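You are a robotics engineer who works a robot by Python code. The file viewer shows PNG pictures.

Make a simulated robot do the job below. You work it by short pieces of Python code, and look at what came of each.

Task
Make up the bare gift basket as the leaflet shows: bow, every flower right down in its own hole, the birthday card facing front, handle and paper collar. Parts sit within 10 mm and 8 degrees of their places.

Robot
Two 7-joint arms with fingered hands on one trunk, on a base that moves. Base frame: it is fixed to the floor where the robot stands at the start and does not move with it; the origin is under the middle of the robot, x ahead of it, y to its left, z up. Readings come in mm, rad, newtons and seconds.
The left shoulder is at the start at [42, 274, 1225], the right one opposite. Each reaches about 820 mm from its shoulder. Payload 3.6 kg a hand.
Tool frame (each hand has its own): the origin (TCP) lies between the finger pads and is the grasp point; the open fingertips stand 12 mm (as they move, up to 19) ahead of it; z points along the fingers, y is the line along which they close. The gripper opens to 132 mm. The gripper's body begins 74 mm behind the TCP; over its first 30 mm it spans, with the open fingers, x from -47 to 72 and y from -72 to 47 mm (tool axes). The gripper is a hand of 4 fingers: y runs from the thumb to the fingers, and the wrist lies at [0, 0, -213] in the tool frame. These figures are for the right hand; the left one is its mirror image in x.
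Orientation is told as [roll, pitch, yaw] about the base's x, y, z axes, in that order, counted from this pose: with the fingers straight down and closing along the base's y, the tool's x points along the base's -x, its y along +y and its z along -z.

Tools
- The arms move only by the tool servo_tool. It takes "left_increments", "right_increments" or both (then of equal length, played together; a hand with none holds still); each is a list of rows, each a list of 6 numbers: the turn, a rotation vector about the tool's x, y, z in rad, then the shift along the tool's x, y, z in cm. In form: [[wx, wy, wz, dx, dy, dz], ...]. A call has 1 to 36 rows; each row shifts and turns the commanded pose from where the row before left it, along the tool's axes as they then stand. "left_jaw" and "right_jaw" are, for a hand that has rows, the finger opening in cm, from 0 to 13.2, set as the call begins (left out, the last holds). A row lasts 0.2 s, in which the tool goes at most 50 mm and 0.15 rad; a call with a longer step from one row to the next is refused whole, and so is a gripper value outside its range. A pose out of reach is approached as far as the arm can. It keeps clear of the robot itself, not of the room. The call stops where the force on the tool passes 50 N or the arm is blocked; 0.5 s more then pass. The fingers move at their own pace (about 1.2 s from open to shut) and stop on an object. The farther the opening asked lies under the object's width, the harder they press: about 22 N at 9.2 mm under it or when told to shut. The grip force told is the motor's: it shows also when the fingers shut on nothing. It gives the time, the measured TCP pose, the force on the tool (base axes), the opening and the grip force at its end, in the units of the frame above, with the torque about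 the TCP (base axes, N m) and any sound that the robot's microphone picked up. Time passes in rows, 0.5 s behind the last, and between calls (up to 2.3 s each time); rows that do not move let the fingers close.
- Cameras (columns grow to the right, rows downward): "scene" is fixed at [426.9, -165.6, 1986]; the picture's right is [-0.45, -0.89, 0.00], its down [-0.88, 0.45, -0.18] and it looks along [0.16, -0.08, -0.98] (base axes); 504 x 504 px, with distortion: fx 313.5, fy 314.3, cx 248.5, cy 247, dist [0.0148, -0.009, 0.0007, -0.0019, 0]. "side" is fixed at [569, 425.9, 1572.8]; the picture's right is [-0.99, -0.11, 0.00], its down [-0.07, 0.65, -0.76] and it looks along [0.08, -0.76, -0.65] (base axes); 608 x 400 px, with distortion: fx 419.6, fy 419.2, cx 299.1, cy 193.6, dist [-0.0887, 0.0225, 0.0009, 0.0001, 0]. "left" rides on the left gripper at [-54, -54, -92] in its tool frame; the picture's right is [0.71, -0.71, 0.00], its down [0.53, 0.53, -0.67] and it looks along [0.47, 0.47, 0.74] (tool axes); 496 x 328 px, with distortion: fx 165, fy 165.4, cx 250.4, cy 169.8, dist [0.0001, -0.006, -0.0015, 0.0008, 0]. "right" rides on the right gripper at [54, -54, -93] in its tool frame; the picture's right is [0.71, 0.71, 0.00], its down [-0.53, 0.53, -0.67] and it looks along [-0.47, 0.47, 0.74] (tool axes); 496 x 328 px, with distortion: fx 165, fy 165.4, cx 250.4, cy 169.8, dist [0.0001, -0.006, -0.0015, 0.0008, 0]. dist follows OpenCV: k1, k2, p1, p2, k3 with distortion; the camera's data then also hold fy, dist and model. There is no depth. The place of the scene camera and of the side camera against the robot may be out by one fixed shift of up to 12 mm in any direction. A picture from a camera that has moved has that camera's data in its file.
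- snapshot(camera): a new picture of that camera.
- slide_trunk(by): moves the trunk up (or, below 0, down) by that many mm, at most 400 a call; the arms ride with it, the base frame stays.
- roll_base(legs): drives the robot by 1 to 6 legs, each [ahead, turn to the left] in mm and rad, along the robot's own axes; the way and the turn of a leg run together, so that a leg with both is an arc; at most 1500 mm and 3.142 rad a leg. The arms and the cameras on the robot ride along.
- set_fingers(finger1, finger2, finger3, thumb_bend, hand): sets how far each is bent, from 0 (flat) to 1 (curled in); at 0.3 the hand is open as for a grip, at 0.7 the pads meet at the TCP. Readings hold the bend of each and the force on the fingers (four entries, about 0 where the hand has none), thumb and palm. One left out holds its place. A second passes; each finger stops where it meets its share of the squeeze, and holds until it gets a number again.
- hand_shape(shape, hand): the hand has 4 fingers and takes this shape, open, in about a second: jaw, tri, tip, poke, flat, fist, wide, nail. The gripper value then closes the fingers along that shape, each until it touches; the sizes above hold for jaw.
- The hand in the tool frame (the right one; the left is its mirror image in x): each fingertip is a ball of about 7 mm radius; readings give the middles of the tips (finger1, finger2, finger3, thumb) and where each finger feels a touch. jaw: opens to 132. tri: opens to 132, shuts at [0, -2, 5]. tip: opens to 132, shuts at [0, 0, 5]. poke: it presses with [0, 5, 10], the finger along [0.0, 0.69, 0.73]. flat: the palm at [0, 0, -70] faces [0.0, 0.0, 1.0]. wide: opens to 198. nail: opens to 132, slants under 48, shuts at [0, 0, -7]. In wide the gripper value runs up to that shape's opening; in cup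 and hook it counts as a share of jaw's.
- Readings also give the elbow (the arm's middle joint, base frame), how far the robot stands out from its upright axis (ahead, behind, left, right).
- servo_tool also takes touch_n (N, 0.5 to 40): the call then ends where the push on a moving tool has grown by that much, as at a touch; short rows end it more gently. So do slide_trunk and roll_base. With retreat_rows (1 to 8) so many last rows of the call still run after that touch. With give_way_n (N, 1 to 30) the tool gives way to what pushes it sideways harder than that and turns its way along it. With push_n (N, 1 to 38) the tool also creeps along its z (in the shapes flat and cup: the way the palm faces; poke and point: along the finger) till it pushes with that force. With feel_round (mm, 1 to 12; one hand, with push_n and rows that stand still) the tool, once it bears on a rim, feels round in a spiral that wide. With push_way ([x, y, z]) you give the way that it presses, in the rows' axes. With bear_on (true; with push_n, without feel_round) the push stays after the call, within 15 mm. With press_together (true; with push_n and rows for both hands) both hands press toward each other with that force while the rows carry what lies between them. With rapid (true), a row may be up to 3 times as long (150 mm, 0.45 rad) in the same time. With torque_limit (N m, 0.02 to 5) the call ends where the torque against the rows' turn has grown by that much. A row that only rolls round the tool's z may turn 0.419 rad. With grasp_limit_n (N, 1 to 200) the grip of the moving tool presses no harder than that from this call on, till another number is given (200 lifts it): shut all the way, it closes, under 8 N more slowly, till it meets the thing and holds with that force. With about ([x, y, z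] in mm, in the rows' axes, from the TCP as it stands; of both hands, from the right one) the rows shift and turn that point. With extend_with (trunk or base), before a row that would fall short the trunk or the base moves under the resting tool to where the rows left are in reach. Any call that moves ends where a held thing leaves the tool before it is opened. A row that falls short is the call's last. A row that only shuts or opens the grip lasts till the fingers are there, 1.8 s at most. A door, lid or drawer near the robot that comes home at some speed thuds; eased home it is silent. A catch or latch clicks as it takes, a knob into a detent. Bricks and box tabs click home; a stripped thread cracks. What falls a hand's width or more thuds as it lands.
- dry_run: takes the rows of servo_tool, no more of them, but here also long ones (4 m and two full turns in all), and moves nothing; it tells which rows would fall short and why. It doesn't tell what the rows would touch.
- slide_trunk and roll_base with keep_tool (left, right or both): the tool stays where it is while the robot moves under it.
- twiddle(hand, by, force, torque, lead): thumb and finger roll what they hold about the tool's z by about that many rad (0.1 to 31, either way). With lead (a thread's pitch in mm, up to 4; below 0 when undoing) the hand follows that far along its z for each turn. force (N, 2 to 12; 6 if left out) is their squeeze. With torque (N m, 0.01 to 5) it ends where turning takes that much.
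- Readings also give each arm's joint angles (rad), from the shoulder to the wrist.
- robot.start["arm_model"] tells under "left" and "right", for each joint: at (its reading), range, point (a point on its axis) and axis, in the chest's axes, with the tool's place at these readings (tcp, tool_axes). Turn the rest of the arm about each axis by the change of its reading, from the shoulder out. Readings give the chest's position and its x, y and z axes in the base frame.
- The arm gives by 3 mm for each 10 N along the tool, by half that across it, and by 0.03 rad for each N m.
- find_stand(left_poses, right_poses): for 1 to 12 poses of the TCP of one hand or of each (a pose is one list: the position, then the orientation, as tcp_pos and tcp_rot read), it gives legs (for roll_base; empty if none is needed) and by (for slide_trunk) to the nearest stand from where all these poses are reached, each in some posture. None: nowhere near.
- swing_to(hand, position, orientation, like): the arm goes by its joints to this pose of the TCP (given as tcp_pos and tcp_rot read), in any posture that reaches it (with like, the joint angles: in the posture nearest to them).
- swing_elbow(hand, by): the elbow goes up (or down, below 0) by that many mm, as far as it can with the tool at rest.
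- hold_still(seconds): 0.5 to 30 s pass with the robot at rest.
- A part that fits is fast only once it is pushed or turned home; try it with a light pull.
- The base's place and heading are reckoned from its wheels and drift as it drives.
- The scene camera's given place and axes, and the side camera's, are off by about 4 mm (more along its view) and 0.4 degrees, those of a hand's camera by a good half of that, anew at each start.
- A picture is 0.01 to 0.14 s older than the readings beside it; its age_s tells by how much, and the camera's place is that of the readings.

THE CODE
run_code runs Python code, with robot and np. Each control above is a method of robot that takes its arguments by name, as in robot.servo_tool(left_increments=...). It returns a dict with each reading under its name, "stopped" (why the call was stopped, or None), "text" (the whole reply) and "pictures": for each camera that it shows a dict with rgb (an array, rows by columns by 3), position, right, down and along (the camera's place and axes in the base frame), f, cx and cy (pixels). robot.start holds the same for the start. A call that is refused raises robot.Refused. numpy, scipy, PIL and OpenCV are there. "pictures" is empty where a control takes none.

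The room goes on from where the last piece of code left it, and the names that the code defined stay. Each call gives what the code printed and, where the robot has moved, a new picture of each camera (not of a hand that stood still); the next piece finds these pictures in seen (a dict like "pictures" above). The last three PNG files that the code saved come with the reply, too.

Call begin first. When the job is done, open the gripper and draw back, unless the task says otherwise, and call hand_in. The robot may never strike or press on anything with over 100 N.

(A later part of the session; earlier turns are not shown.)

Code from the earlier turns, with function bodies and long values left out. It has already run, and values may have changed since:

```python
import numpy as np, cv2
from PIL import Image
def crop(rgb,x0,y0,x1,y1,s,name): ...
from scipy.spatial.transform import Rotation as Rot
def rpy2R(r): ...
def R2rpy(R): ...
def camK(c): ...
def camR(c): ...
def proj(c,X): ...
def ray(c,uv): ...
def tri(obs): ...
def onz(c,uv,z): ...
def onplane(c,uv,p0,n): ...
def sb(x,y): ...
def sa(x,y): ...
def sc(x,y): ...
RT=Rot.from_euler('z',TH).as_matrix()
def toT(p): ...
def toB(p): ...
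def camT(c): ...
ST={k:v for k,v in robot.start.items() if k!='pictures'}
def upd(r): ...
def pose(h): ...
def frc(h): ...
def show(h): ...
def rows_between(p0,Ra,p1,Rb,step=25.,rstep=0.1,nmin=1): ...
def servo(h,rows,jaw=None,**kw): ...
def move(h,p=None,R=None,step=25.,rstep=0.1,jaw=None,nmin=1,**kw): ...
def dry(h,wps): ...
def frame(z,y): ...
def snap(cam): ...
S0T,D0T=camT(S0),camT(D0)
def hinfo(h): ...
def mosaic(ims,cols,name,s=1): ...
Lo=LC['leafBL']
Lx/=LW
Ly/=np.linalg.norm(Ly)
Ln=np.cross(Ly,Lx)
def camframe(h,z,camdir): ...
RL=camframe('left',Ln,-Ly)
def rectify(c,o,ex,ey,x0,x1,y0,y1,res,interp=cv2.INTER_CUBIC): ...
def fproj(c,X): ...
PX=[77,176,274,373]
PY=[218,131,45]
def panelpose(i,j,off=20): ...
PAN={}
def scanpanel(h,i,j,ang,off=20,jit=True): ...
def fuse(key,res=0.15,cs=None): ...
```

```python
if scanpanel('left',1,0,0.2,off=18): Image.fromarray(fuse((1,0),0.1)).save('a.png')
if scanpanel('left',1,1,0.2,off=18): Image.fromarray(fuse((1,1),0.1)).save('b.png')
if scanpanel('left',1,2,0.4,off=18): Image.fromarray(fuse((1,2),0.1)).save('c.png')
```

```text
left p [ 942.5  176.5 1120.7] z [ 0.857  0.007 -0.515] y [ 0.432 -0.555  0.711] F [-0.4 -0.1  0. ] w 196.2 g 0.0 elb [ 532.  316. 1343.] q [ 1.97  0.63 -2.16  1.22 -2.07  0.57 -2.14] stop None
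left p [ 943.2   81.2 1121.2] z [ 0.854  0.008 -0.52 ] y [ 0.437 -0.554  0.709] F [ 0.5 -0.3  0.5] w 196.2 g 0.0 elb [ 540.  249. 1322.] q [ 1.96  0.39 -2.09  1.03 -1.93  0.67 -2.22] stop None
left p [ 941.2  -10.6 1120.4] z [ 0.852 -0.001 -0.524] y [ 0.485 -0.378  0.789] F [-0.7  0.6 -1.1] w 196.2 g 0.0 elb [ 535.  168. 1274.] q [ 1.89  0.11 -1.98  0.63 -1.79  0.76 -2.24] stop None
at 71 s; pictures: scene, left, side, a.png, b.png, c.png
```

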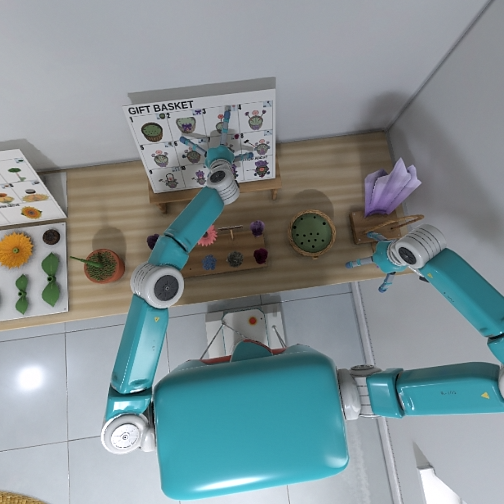

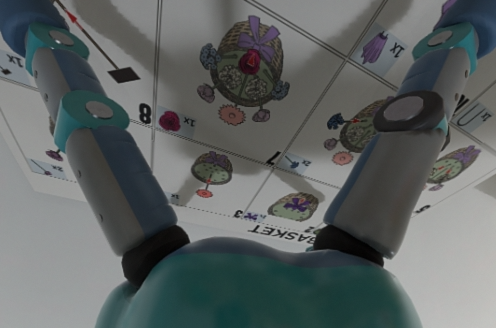

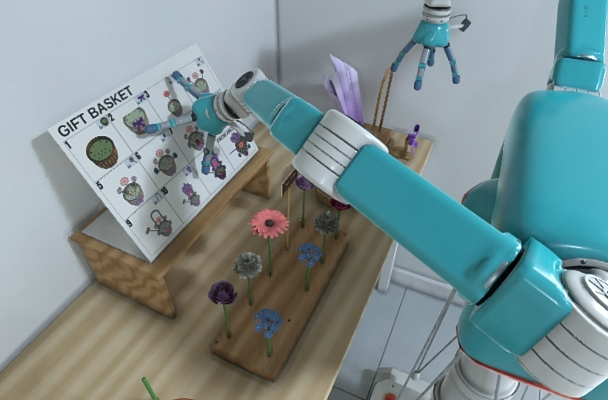

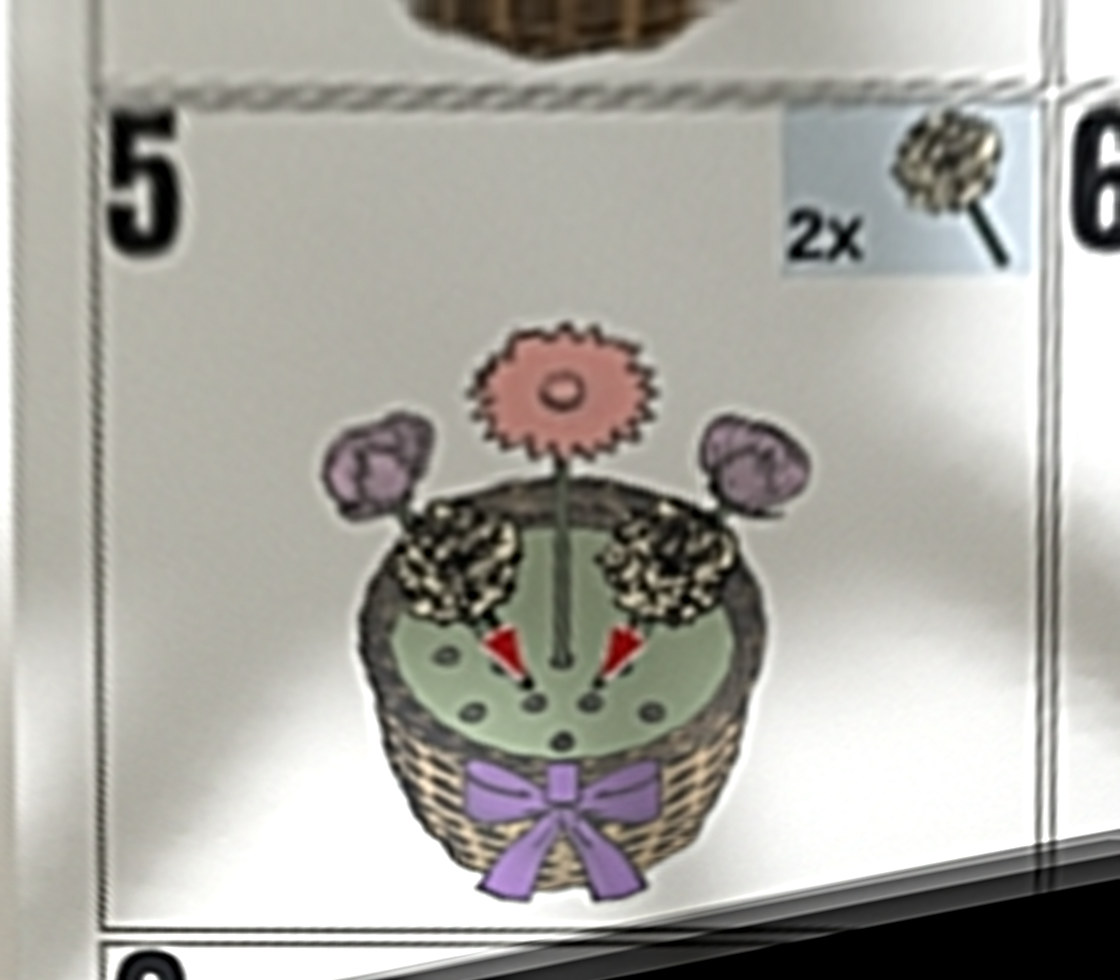

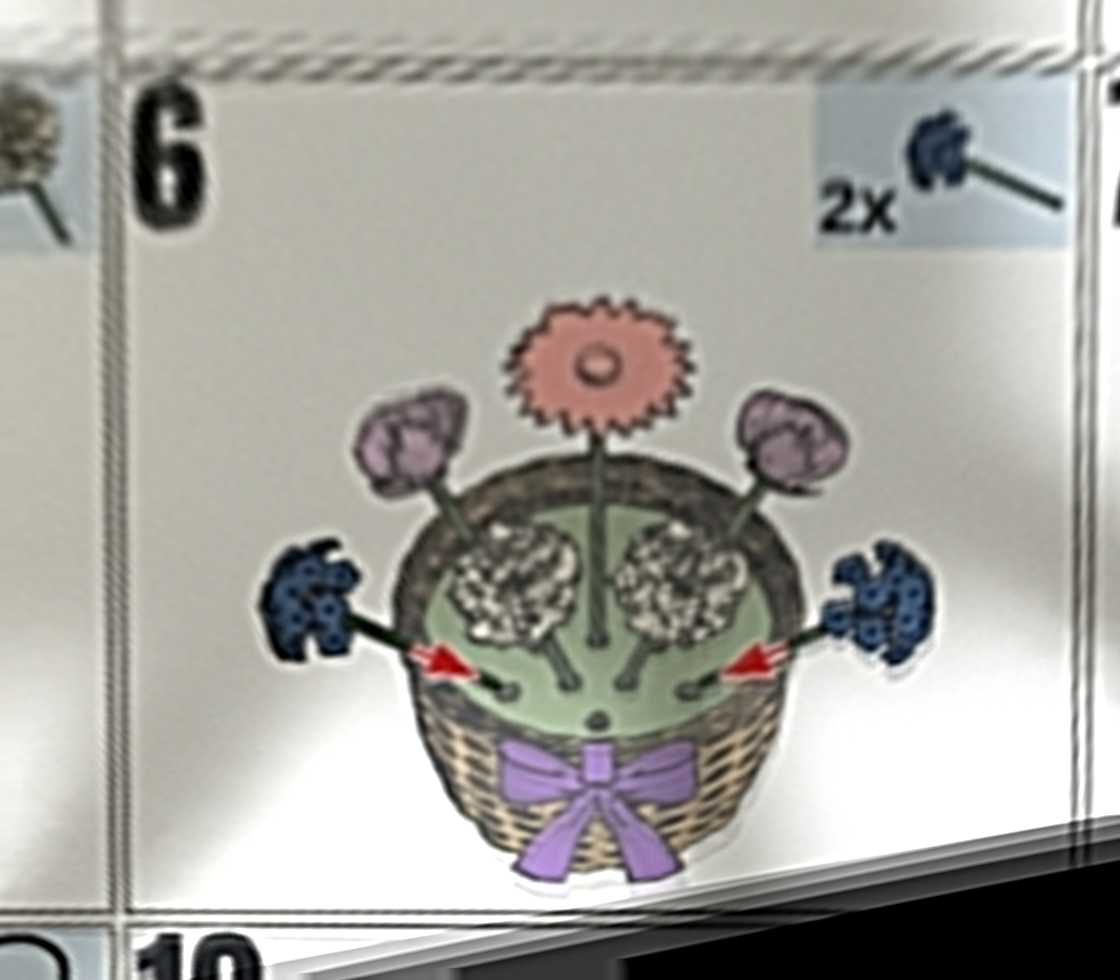

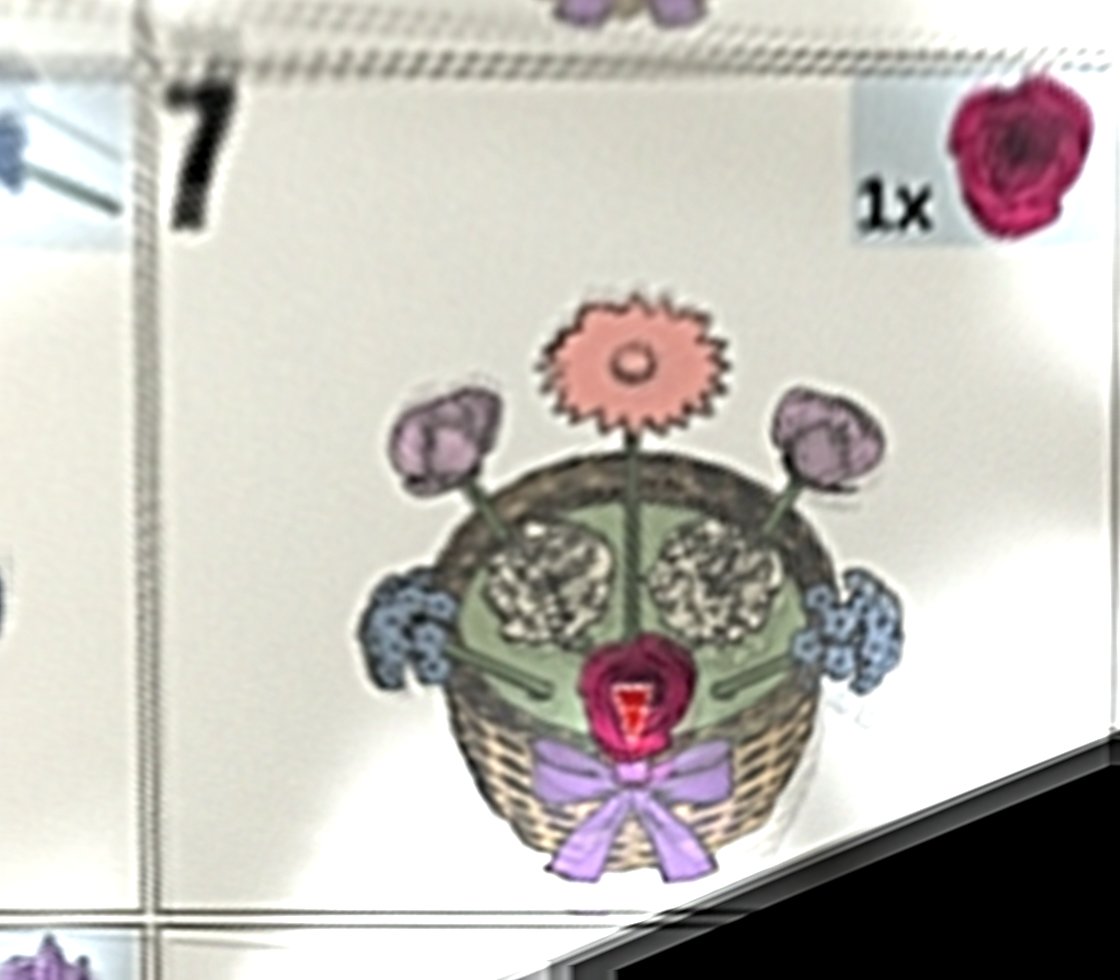

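```python
a=tri([(S0T,sb(452,344)),(D0T,sc(775,400))]);b=tri([(S0T,sb(355,358)),(D0T,sc(727,457))]);print(a,b)
if max(a[0][2],b[0][2])<1075:
    if scanpanel('left',2,2,0.2,off=18): Image.fromarray(fuse((2,2),0.1)).save('c.png')
    if scanpanel('left',2,1,0.1,off=18): Image.fromarray(fuse((2,1),0.1)).save('b.png')
    if scanpanel('left',2,0,0.1,off=18): Image.fromarray(fuse((2,0),0.1)).save('a.png')
```

```text
(array([ 693.598,  -31.29 , 1068.087]), array([0.5, 0.5])) (array([ 691.939,   42.201, 1072.633]), array([0.797, 0.797]))
left p [ 898.1  -20.  1048.2] z [ 0.854  0.    -0.52 ] y [ 0.431 -0.561  0.707] F [ 0.3 -0.2  0.8] w 196.2 g 0.0 elb [ 536.  176. 1284.] q [ 1.92  0.13 -2.12  0.96 -2.02  0.77 -1.98] stop None
left p [ 896.5   74.5 1052.2] z [ 0.857  0.001 -0.516] y [ 0.399 -0.634  0.662] F [ 0.1 -0.5  0.5] w 196.2 g 0.1 elb [ 541.  250. 1316.] q [ 1.95  0.39 -2.17  1.3  -2.26  0.74 -1.88] stop None
left p [ 897.5  174.4 1050.8] z [ 0.856  0.005 -0.517] y [ 0.401 -0.638  0.657] F [0.2 0.5 0.2] w 196.2 g 0.0 elb [ 538.  334. 1324.] q [ 1.9   0.66 -2.17  1.46 -2.45  0.69 -1.86] stop None
at 86 s; pictures: scene, left, side, c.png, b.png, a.png
```

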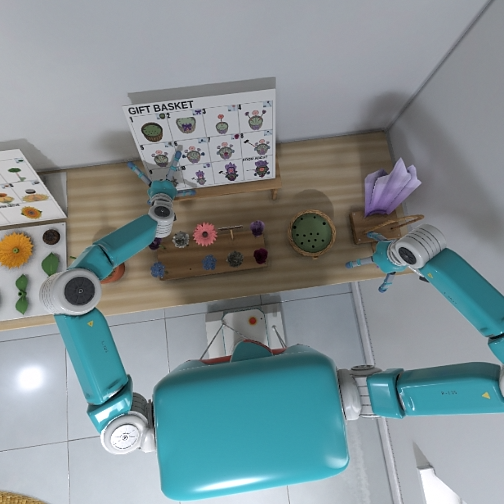

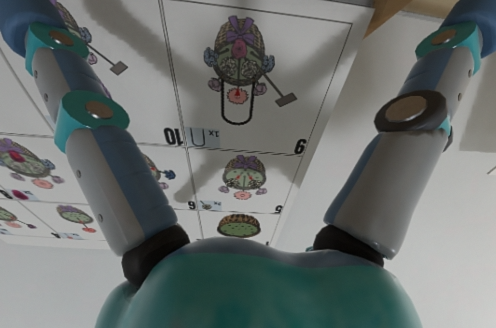

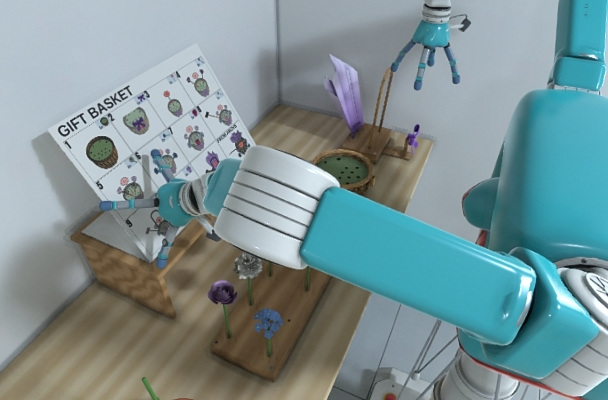

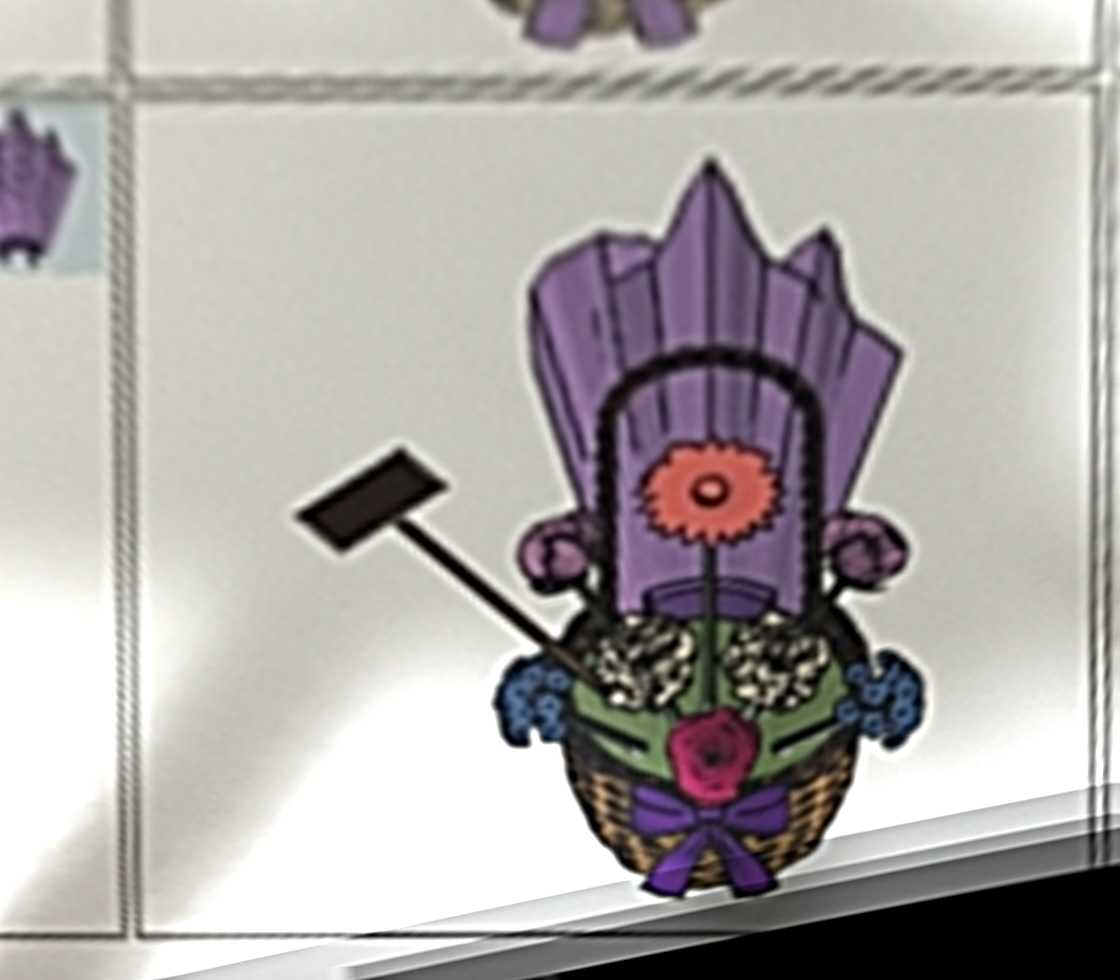

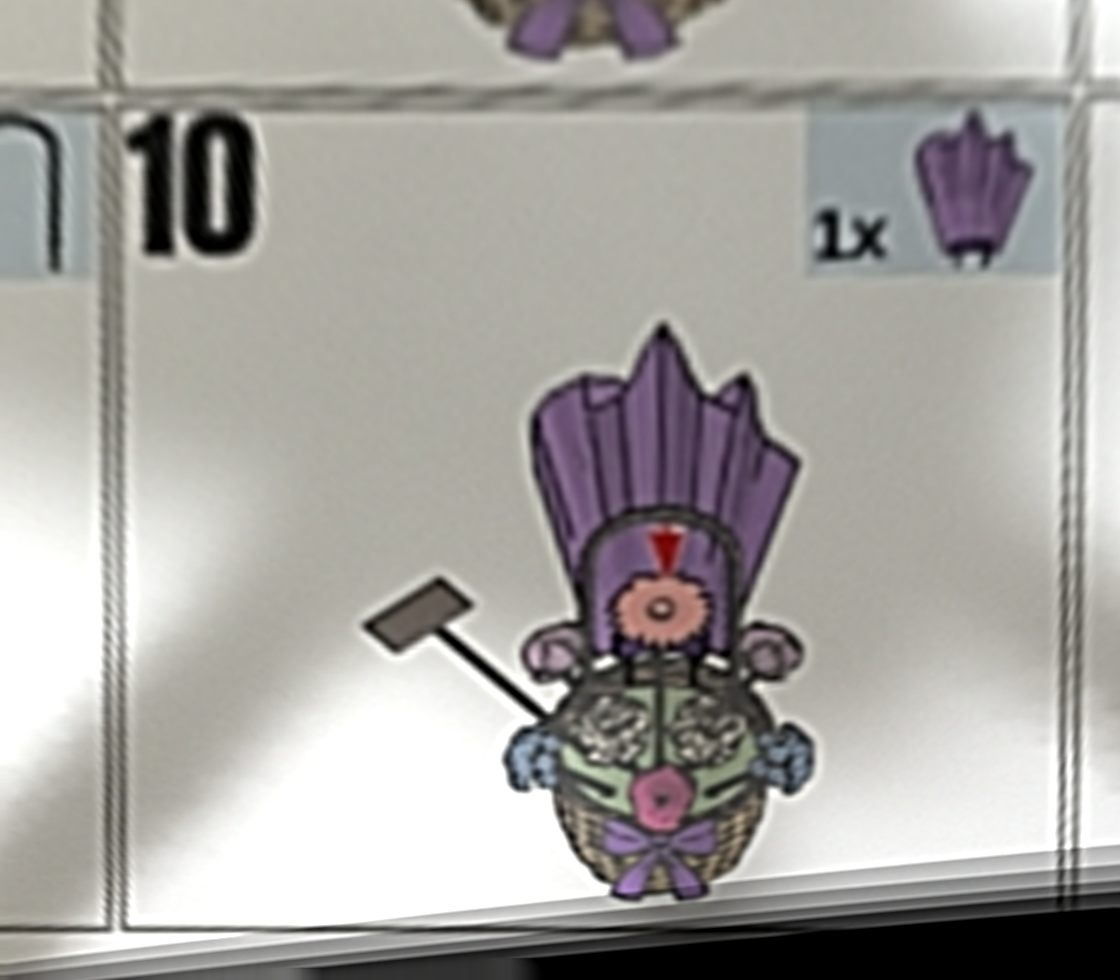

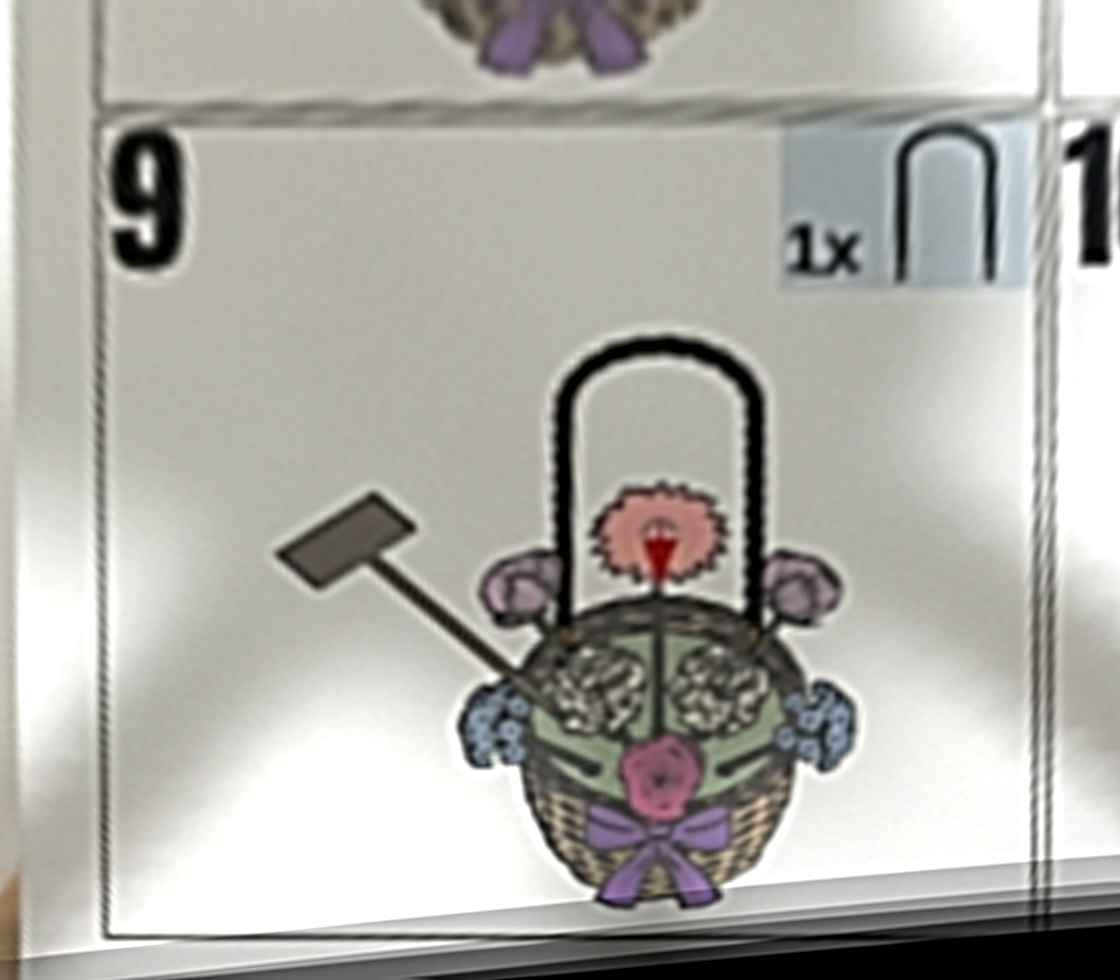

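```python
p,R=pose('left')
move('left',p-Ln*60+[0,0,90],R)
RLpark=camframe('left',[0.25,0,-1],[-0.3,-1,0])
r=dry('left',[([620,300,1230],RLpark)]);print(r['text'][:200])
move('left',[620,300,1230],RLpark,step=35,rstep=0.13);show('left')
upd(robot.hand_shape(shape='jaw',hand='left'))
for ang in (0,-0.8,-1.5,0.8,1.5):
    cd=-Ly*np.cos(ang)+Lx*np.sin(ang);R=camframe('right',Ln,cd)
    r=dry('right',[([640,-300,1240],camframe('right',[0.4,0,-1],cd)),(Lo+Lx*350+Ly*200-Ln*100,R),(Lo+Lx*PX[2]+Ly*PY[0]-cd*42-Ln*18,R)]);print(ang,r['text'].split('\n')[0][:300])
```

```text
every row is in reach
left fingertips at the last pose, as now bent (base frame): [[697.0, -20.0, 1260.0], [781.0, 101.0, 1270.0], [665.0, 184.0, 1236.0], [580.0, 63.0, 1227.0]]
left p [ 621.2  300.1 1230.6] z [ 0.243  0.003 -0.97 ] y [0.851 0.479 0.215] F [ 0.4 -0.5 -0.1] w 196.2 g 0.1 elb [ 347.  489. 1432.] q [ 2.54  1.39 -2.12  1.93 -1.04  1.35 -1.83] stop None
0 right hand would fall short: row 5, 6, 7, 8, 9, 10, 11 (row 5: joint 2, 7 at its end (1 is at the shoulder); short by 55.0 mm and 0.122 rad; no clear posture reaches the last pose from here; it does with the base 100.0 mm ahead and 0.0 to the left; with extend_with the robot looks for a place from w
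-0.8 right hand would fall short: row 5, 6, 7, 8, 9, 10, 11, 12, 13, 14 (row 5: joint 2, 7 at its end (1 is at the shoulder); short by 16.0 mm and 0.157 rad; the last pose is in reach with the trunk moved by 50.0 mm; with extend_with the robot looks for a place from which the rows are in reach)
-1.5 right hand would fall short: row 6, 7, 8, 9, 10, 11, 12, 13, 14, 15, 16, 17 (row 6: joint 2, 7 at its end (1 is at the shoulder); short by 17.0 mm and 0.244 rad; another posture of the arm reaches the last pose; with extend_with the robot looks for a place from which the rows are in reach)
0.8 right hand would fall short: row 5, 6, 7, 8, 9, 10 (row 5: joint 2 at its end (1 is at the shoulder); short by 43.0 mm and 0.087 rad; no clear posture reaches the last pose from here; it does with the base 100.0 mm ahead and 0.0 to the left; with extend_with the robot looks for a place from which th
1.5 right hand would fall short: row 6, 7, 8, 9, 10, 11 (row 6: joint 2 at its end (1 is at the shoulder); short by 44.0 mm and 0.087 rad; no clear posture reaches the last pose from here; it does with the base 100.0 mm ahead and 0.0 to the left; with extend_with the robot looks for a place from which t
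at 91 s; pictures: scene, left, side
```

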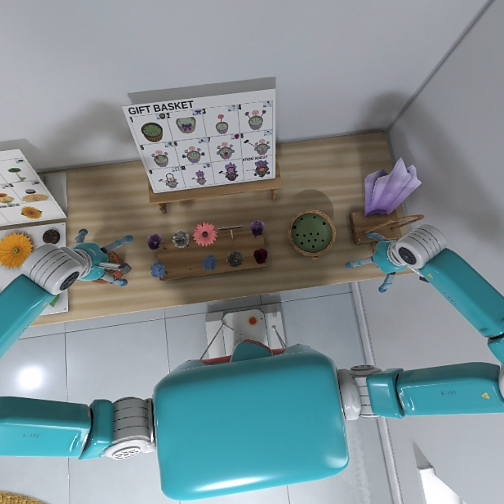

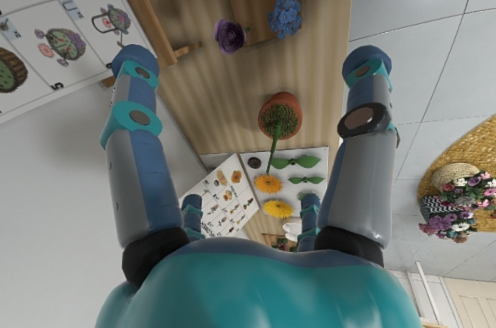

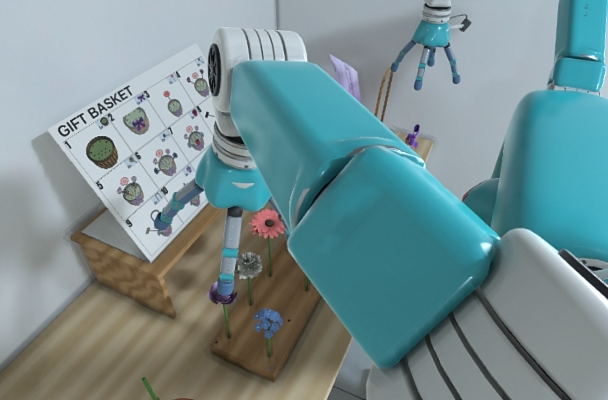

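```python
from scipy.optimize import least_squares
AM=robot.start['arm_model']
def chest():
    return toT(ST['chest position']), RT.T@np.array(ST['chest axes']).T
def fk(h,q,ch=None):
    m=AM[h];cp,cR=chest() if ch is None else ch
    R=np.eye(3);t=np.zeros(3);J=[]
    for i in range(7):
        a=np.array(m['axis'][i]);a=a/np.linalg.norm(a);pt=np.array(m['point'][i])
        J.append(cp+cR@(R@pt+t))
        Ri=Rot.from_rotvec(a*(q[i]-m['at'][i])).as_matrix()
        t=R@(pt-Ri@pt)+t;R=R@Ri
    A=np.array(m['tool_axes']).T
    return cp+cR@(R@np.array(m['tcp'])+t), cR@R@A, np.array(J)
for h in ('left','right'):
    p,R,J=fk(h,ST[h+'_joint angles']);p2,R2=pose(h);print(h,p-p2,Rot.from_matrix(R.T@R2).as_rotvec(),J[3],toT(ST[h+'_elbow']))
def ik(h,p,R,q0,ch=None,w=0.5):
    lo,hi=np.array(AM[h]['range']).T
    def f(q):
        a,B,_=fk(h,q,ch)
        return np.r_[a-p,300*Rot.from_matrix(R.T@B).as_rotvec(),w*(q-q0)]
    s=least_squares(f,np.clip(q0,lo+.06,hi-.06),bounds=(lo+.05,hi-.05),max_nfev=60)
    return s.x,np.linalg.norm(s.fun[:6])
def iks(h,p,R,n=25,ch=None,seed=0):
    lo,hi=np.array(AM[h]['range']).T;rg=np.random.default_rng(seed);out=[]
    for k in range(n):
        q,e=ik(h,np.array(p,float),R,lo+(hi-lo)*rg.random(7),ch)
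        if e<1: out.append(q)
    return out
R=camframe('right',[0.4,0,-1],[-1,0.5,0])
for q in sorted(iks('right',[660,-250,1230],R,30),key=lambda q:q[0]): print(q.round(2),fk('right',q)[2][3].round(0))
```

```text
left [-0.281  0.602  1.859] [-0.001  0.003  0.   ] [ 348.905  488.789 1433.394] [ 346.832  489.344 1431.9  ]
right [-1.716 -0.801  1.834] [-0.001 -0.001  0.001] [ 255.66  -496.499 1423.292] [ 253.568 -495.097 1423.7  ]
[ 1.47  1.06 -0.65  1.88  1.53 -1.96  0.78] [ 479. -471. 1271.]
[ 1.47  1.06 -0.65  1.88  1.53 -1.96  0.78] [ 479. -471. 1271.]
[ 1.47  1.06 -0.65  1.88  1.53 -1.96  0.78] [ 479. -471. 1271.]
[ 1.47  1.06 -0.65  1.88 -1.61  1.96 -2.36] [ 479. -471. 1271.]
[ 1.66  1.2  -0.95  1.89 -1.49  1.75 -2.36] [ 451. -484. 1318.]
[ 2.25  1.28 -1.77  1.9  -1.24  1.34 -2.45] [ 393. -470. 1415.]
[ 2.62 -0.35  2.28  1.89 -1.83 -1.41 -1.2 ] [ 382.  -43. 1390.]
[ 2.62 -0.35  2.28  1.89  1.32  1.41  1.94] [ 382.  -43. 1390.]
[ 2.62 -0.35  2.28  1.89  1.32  1.41  1.94] [ 382.  -43. 1390.]
[ 2.62 -0.35  2.28  1.89  1.32  1.41  1.94] [ 382.  -43. 1390.]
[ 2.76 -0.21  2.52  1.88 -1.97 -1.22 -1.13] [ 359.  -65. 1435.]
[ 2.76 -0.21  2.52  1.88  1.17  1.22  2.01] [ 359.  -65. 1435.]
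at 91 s; pictures: none, as the robot has not moved
```

```python
r=upd(robot.roll_base(legs=[[-150,0],[0,0.45]]));print(r['stopped'],ST['robot x, y, heading'])
show('right')
q0=np.array(ST['right_joint angles'])
qg=np.array([2.1,1.15,-1.6,1.9,-1.25,1.45,0.3])
p,R,J=fk('right',qg);print(p,R[:,2],J[3])
for s in np.linspace(0,1,9):
    p,R,J=fk('right',q0+(qg-q0)*s);print(round(s,2),p.round(0),J[3].round(0),J[5].round(0))
```

```text
None [50.0, -30.0, 0.11]
right p [ 515.2 -218.8 1165.1] z [-0.004  0.001 -1.   ] y [-0.429  0.903  0.003] F [-0.6 -0.2 -0.9] w 132.1 g 0.1 elb [ 325. -436. 1423.] q [-0.04  2.36  0.24  2.03 -0.8   1.35  2.05] stop None
[ 548.092   -7.188 1194.454] [ 0.254  0.073 -0.964] [ 465.139 -310.73  1396.947]
0.0 [ 514. -221. 1167.] [ 326. -436. 1422.] [ 514. -221. 1379.]
0.12 [ 532. -243. 1175.] [ 318. -477. 1388.] [ 522. -272. 1386.]
0.25 [ 548. -244. 1170.] [ 329. -501. 1347.] [ 535. -299. 1375.]
0.38 [ 561. -222. 1161.] [ 357. -505. 1311.] [ 552. -297. 1360.]
0.5 [ 568. -181. 1154.] [ 395. -489. 1289.] [ 567. -265. 1350.]
0.62 [ 569. -129. 1154.] [ 434. -456. 1287.] [ 573. -211. 1351.]
0.75 [ 562.  -78. 1161.] [ 464. -411. 1307.] [ 562. -145. 1363.]
0.88 [ 553.  -36. 1173.] [ 476. -360. 1345.] [ 534.  -79. 1381.]
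1.0 [ 548.   -7. 1194.] [ 465. -311. 1397.] [ 494.  -23. 1400.]
at 95 s; pictures: scene, right, left, side
```

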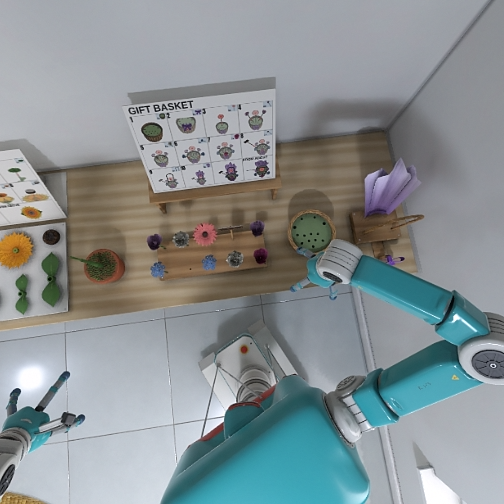

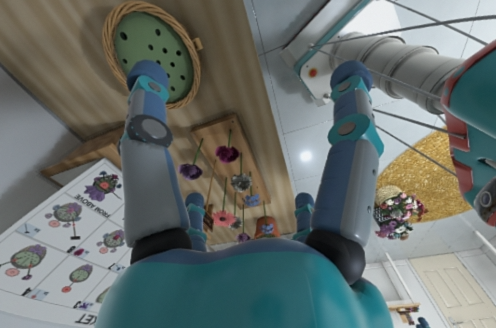

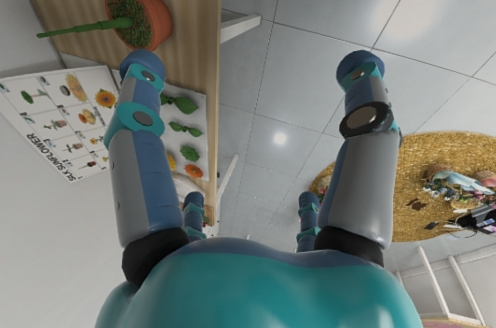

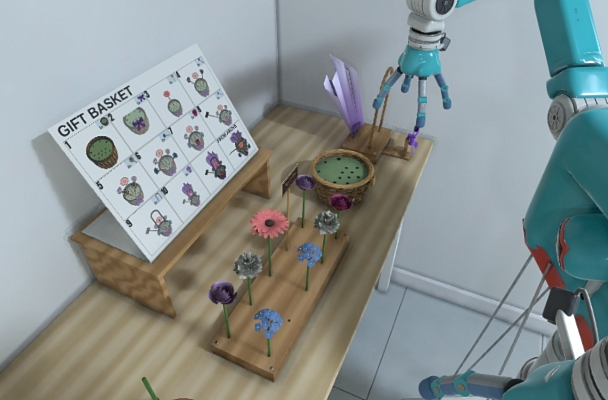

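```python
def swing(h,p,R,like=None):
    a=dict(hand=h,position=[float(x) for x in toB(p)],orientation=[float(x) for x in R2rpy(RT@R)])
    if like is not None:a['like']=[float(x) for x in like]
    return upd(robot.swing_to(**a))
p,R,J=fk('right',qg)
r=swing('right',p+[0,0,10],R,qg);show('right')
if not r['stopped'] and abs(ST['right_joint angles'][0]-2.1)<0.8:
    r=upd(robot.roll_base(legs=[[0,-0.445],[165,0]]));print(r['stopped'],ST['robot x, y, heading'],toT(ST['chest position']))
    show('right');show('left')
```

```text
Traceback (most recent call last):
  File "code17", line 7, in <module>
    r=swing('right',p+[0,0,10],R,qg);show('right')
  File "code17", line 5, in swing
    return upd(robot.swing_to(**a))
               ~~~~~~~~~~~~~~^^^^^
Refused: it found no way there; nothing moved
at 95 s; pictures: scene, side
```

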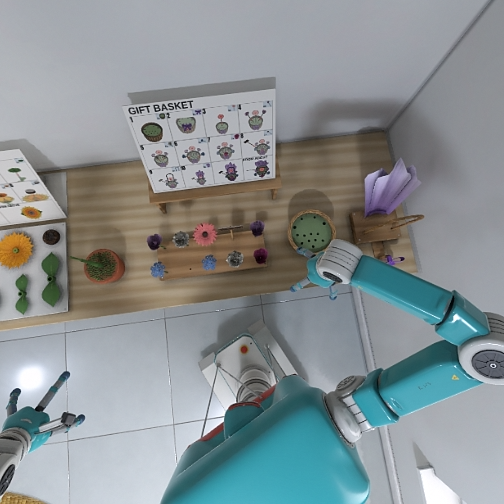

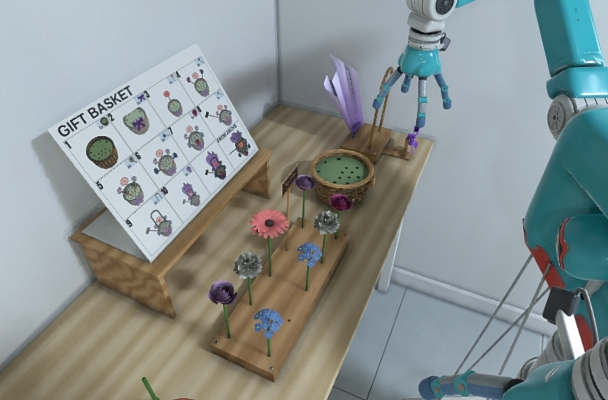

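```python
q0=np.array(ST['right_joint angles'])
for s in (0.25,0.5,0.75,1.0):
    q=q0+(qg-q0)*s
    p,R,J=fk('right',q)
    try:
        r=swing('right',p+[0,0,15],R,q);show('right')
    except robot.Refused as e:
        print(s,'refused',e)
```

```text
right p [ 548.5 -244.5 1184.9] z [ 0.062  0.26  -0.964] y [-0.73   0.67   0.134] F [ 0.3 -0.1  0. ] w 132.1 g 0.0 elb [ 329. -499. 1352.] q [ 0.49  2.06 -0.18  1.97 -0.88  1.42  1.61] stop None
right p [ 567.3 -179.3 1168.5] z [ 0.004  0.392 -0.92 ] y [-0.988  0.144  0.057] F [-0.7 -0.8  0.3] w 132.1 g 0.1 elb [ 401. -488. 1285.] q [ 1.    1.72 -0.59  1.94 -1.02  1.48  1.2 ] stop None
right p [ 561.5  -80.2 1176.6] z [ 0.     0.31  -0.951] y [-0.839 -0.518 -0.169] F [ 0.  -0.7 -0.6] w 132.1 g 0.1 elb [ 462. -409. 1315.] q [ 1.61  1.45 -1.14  1.91 -1.11  1.47  0.74] stop None
right p [ 548.3   -7.6 1207.1] z [ 0.251  0.073 -0.965] y [-0.272 -0.952 -0.143] F [ 0.9 -0.4 -0.4] w 132.1 g 0.1 elb [ 469. -311. 1392.] q [ 2.07  1.15 -1.52  1.88 -1.25  1.52  0.3 ] stop None
at 101 s; pictures: scene, right, side
```

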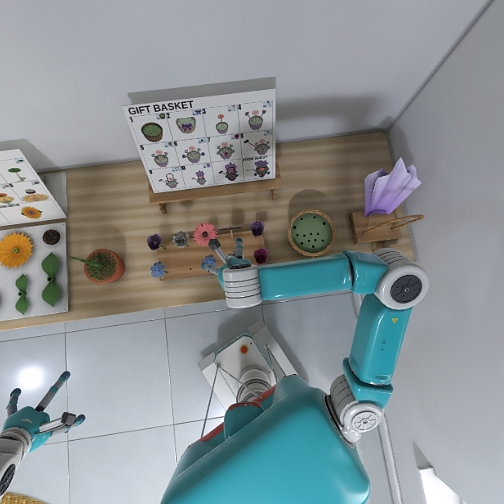

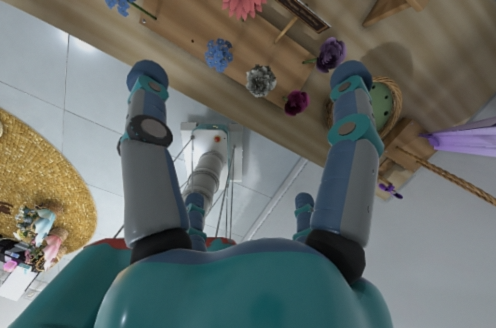

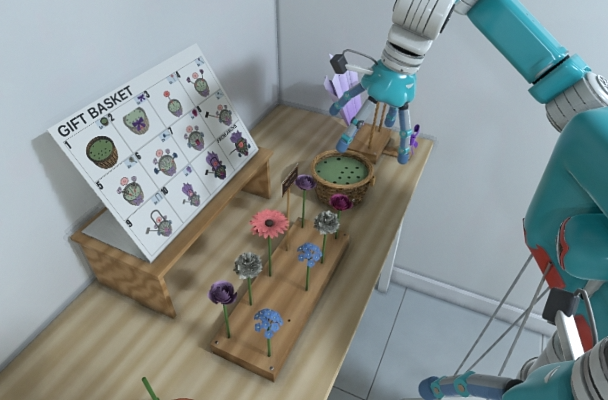

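```python
r=upd(robot.roll_base(legs=[[0,-0.445],[160,0]]));print(r['stopped'],ST['robot x, y, heading'],toT(ST['chest position']))
show('right');show('left')
for ang in (0,-0.8,-1.5,-2.3,3.14,1.5):
    cd=-Ly*np.cos(ang)+Lx*np.sin(ang);R=camframe('right',Ln,cd)
    r=dry('right',[(Lo+Lx*350+Ly*200-Ln*100,R),(Lo+Lx*PX[2]+Ly*PY[0]-cd*42-Ln*18,R)]);print(ang,r['text'].split('\n')[0][:300])
```

```text
None [200.3, -71.0, -0.342] [ 218.277   -2.975 1197.5  ]
right p [ 657.1 -212.5 1209.4] z [ 0.261 -0.041 -0.965] y [-0.66  -0.737 -0.147] F [0.3 0.5 1.4] w 132.1 g 0.0 elb [ 448. -451. 1394.] q [ 2.09  1.15 -1.55  1.87 -1.24  1.5   0.29] stop None
left p [ 633.2  296.  1230.8] z [ 0.243 -0.    -0.97 ] y [0.847 0.487 0.212] F [-0.8 -0.3  0. ] w 131.4 g 0.0 elb [ 361.  485. 1430.] q [ 2.54  1.4  -2.12  1.93 -1.04  1.35 -1.83] stop None
0 right hand would fall short: row 15 (row 15: joint 7 at its end (1 is at the shoulder); short by 16.0 mm and 0.0 rad; no clear posture reaches the last pose from here; it does with the base 100.0 mm ahead and 0.0 to the left; with extend_with the robot looks for a place from which the rows are in re
-0.8 every row is in reach
-1.5 every row is in reach
-2.3 every row is in reach
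3.14 every row is in reach
1.5 right hand would fall short: row 10 (row 10: the arm is stretched; short by 12.0 mm and 0.0 rad; no clear posture reaches the last pose from here; it does with the base 100.0 mm ahead and 0.0 to the left; with extend_with the robot looks for a place from which the rows are in reach)
at 105 s; pictures: scene, right, left, side
```

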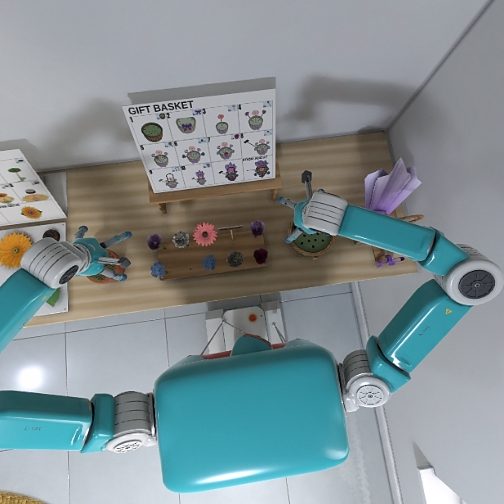

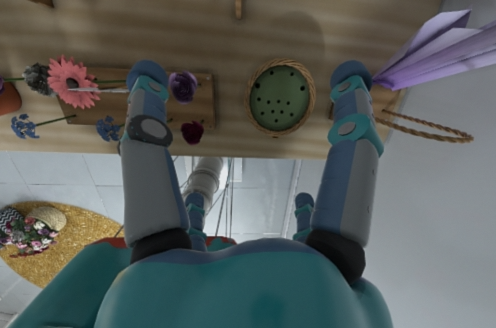

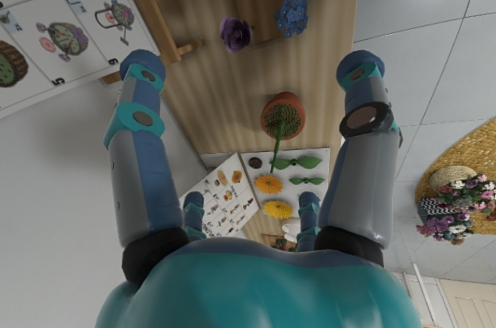

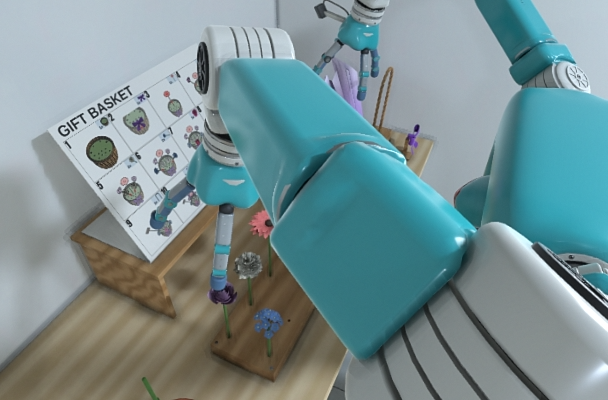

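```python
ang=-0.8;cd=-Ly*np.cos(ang)+Lx*np.sin(ang);R=camframe('right',Ln,cd)
move('right',Lo+Lx*370+Ly*200-Ln*100,R,step=30,rstep=0.12);show('right')
upd(robot.hand_shape(shape='wide',hand='right'))
c=snap('right')
Image.fromarray(rectify(c,Lo,Lx,Ly,200,460,-10,310,0.4)).save('a.png')
```

```text
right p [ 892.2 -122.3 1187.9] z [ 0.853 -0.002 -0.522] y [ 0.522 -0.014  0.853] F [-0.8  0.7  0.3] w 132.1 g 0.0 elb [ 530. -343. 1362.] q [ 2.    0.72 -1.8   1.46 -2.11  0.93 -1.64] stop None
at 110 s; pictures: scene, right, side, a.png
```

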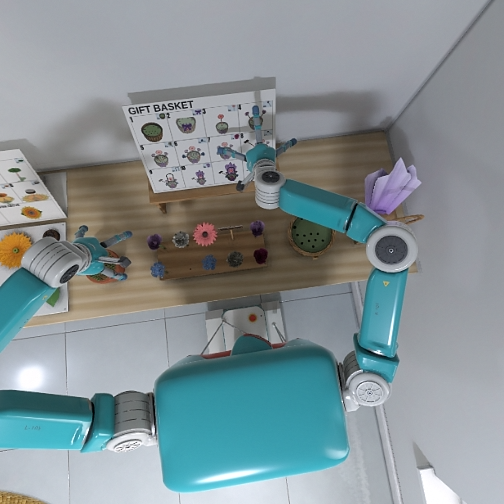

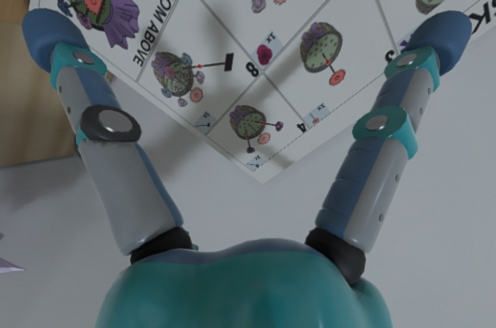

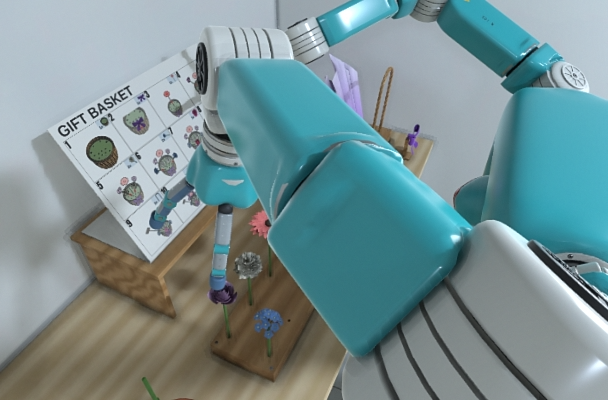

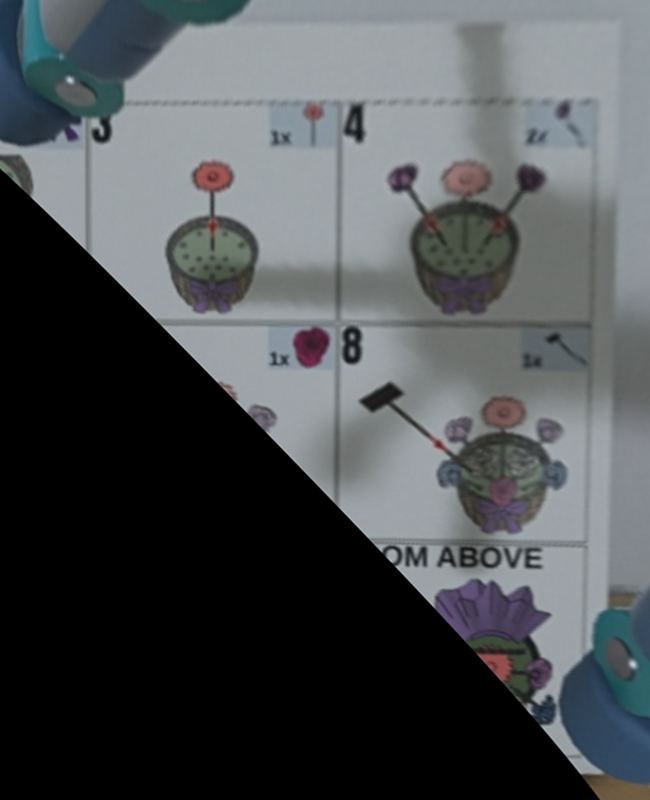

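```python
PX[2],PX[3]=285,386;PY=[224,136,50]
scanpanel('right',0,3,-0.6,off=20);scanpanel('right',0,2,-0.8,off=20)
mosaic([fuse((0,2),0.14),fuse((0,3),0.14)],2,'a.png')
if scanpanel('right',1,3,-0.4,off=20): Image.fromarray(fuse((1,3),0.1)).save('b.png')
if scanpanel('right',2,3,-0.2,off=20): Image.fromarray(fuse((2,3),0.08)).save('c.png')
```

```text
right p [ 985.2 -164.1 1194.9] z [ 0.852 -0.    -0.524] y [0.515 0.181 0.838] F [ 0.  -0.1  0.1] w 196.0 g 0.1 elb [ 549. -307. 1321.] q [ 1.88  0.58 -1.78  0.91 -1.84  0.73 -2.3 ] stop None
right p [ 982.   -66.5 1189.4] z [ 0.854 -0.001 -0.521] y [ 0.521 -0.02   0.854] F [ 0.1 -0.3 -1.3] w 195.9 g 0.0 elb [ 554. -219. 1296.] q [ 1.88  0.28 -1.73  0.62 -1.82  0.8  -2.13] stop None
right p [ 940.1 -154.8 1124.3] z [ 0.851  0.006 -0.525] y [0.486 0.371 0.791] F [-0.4 -0.4 -0.7] w 195.3 g 0.1 elb [ 545. -329. 1330.] q [ 1.91  0.65 -1.96  1.27 -2.13  0.7  -2.01] stop None
right p [ 897.8 -148.6 1053.7] z [ 0.853  0.003 -0.522] y [0.436 0.545 0.716] F [ 0.4 -0.1  0.3] w 195.4 g 0.0 elb [ 548. -339. 1310.] q [ 1.85  0.65 -2.01  1.5  -2.43  0.8  -1.85] stop None
at 131 s; pictures: scene, right, side, a.png, b.png, c.png
```

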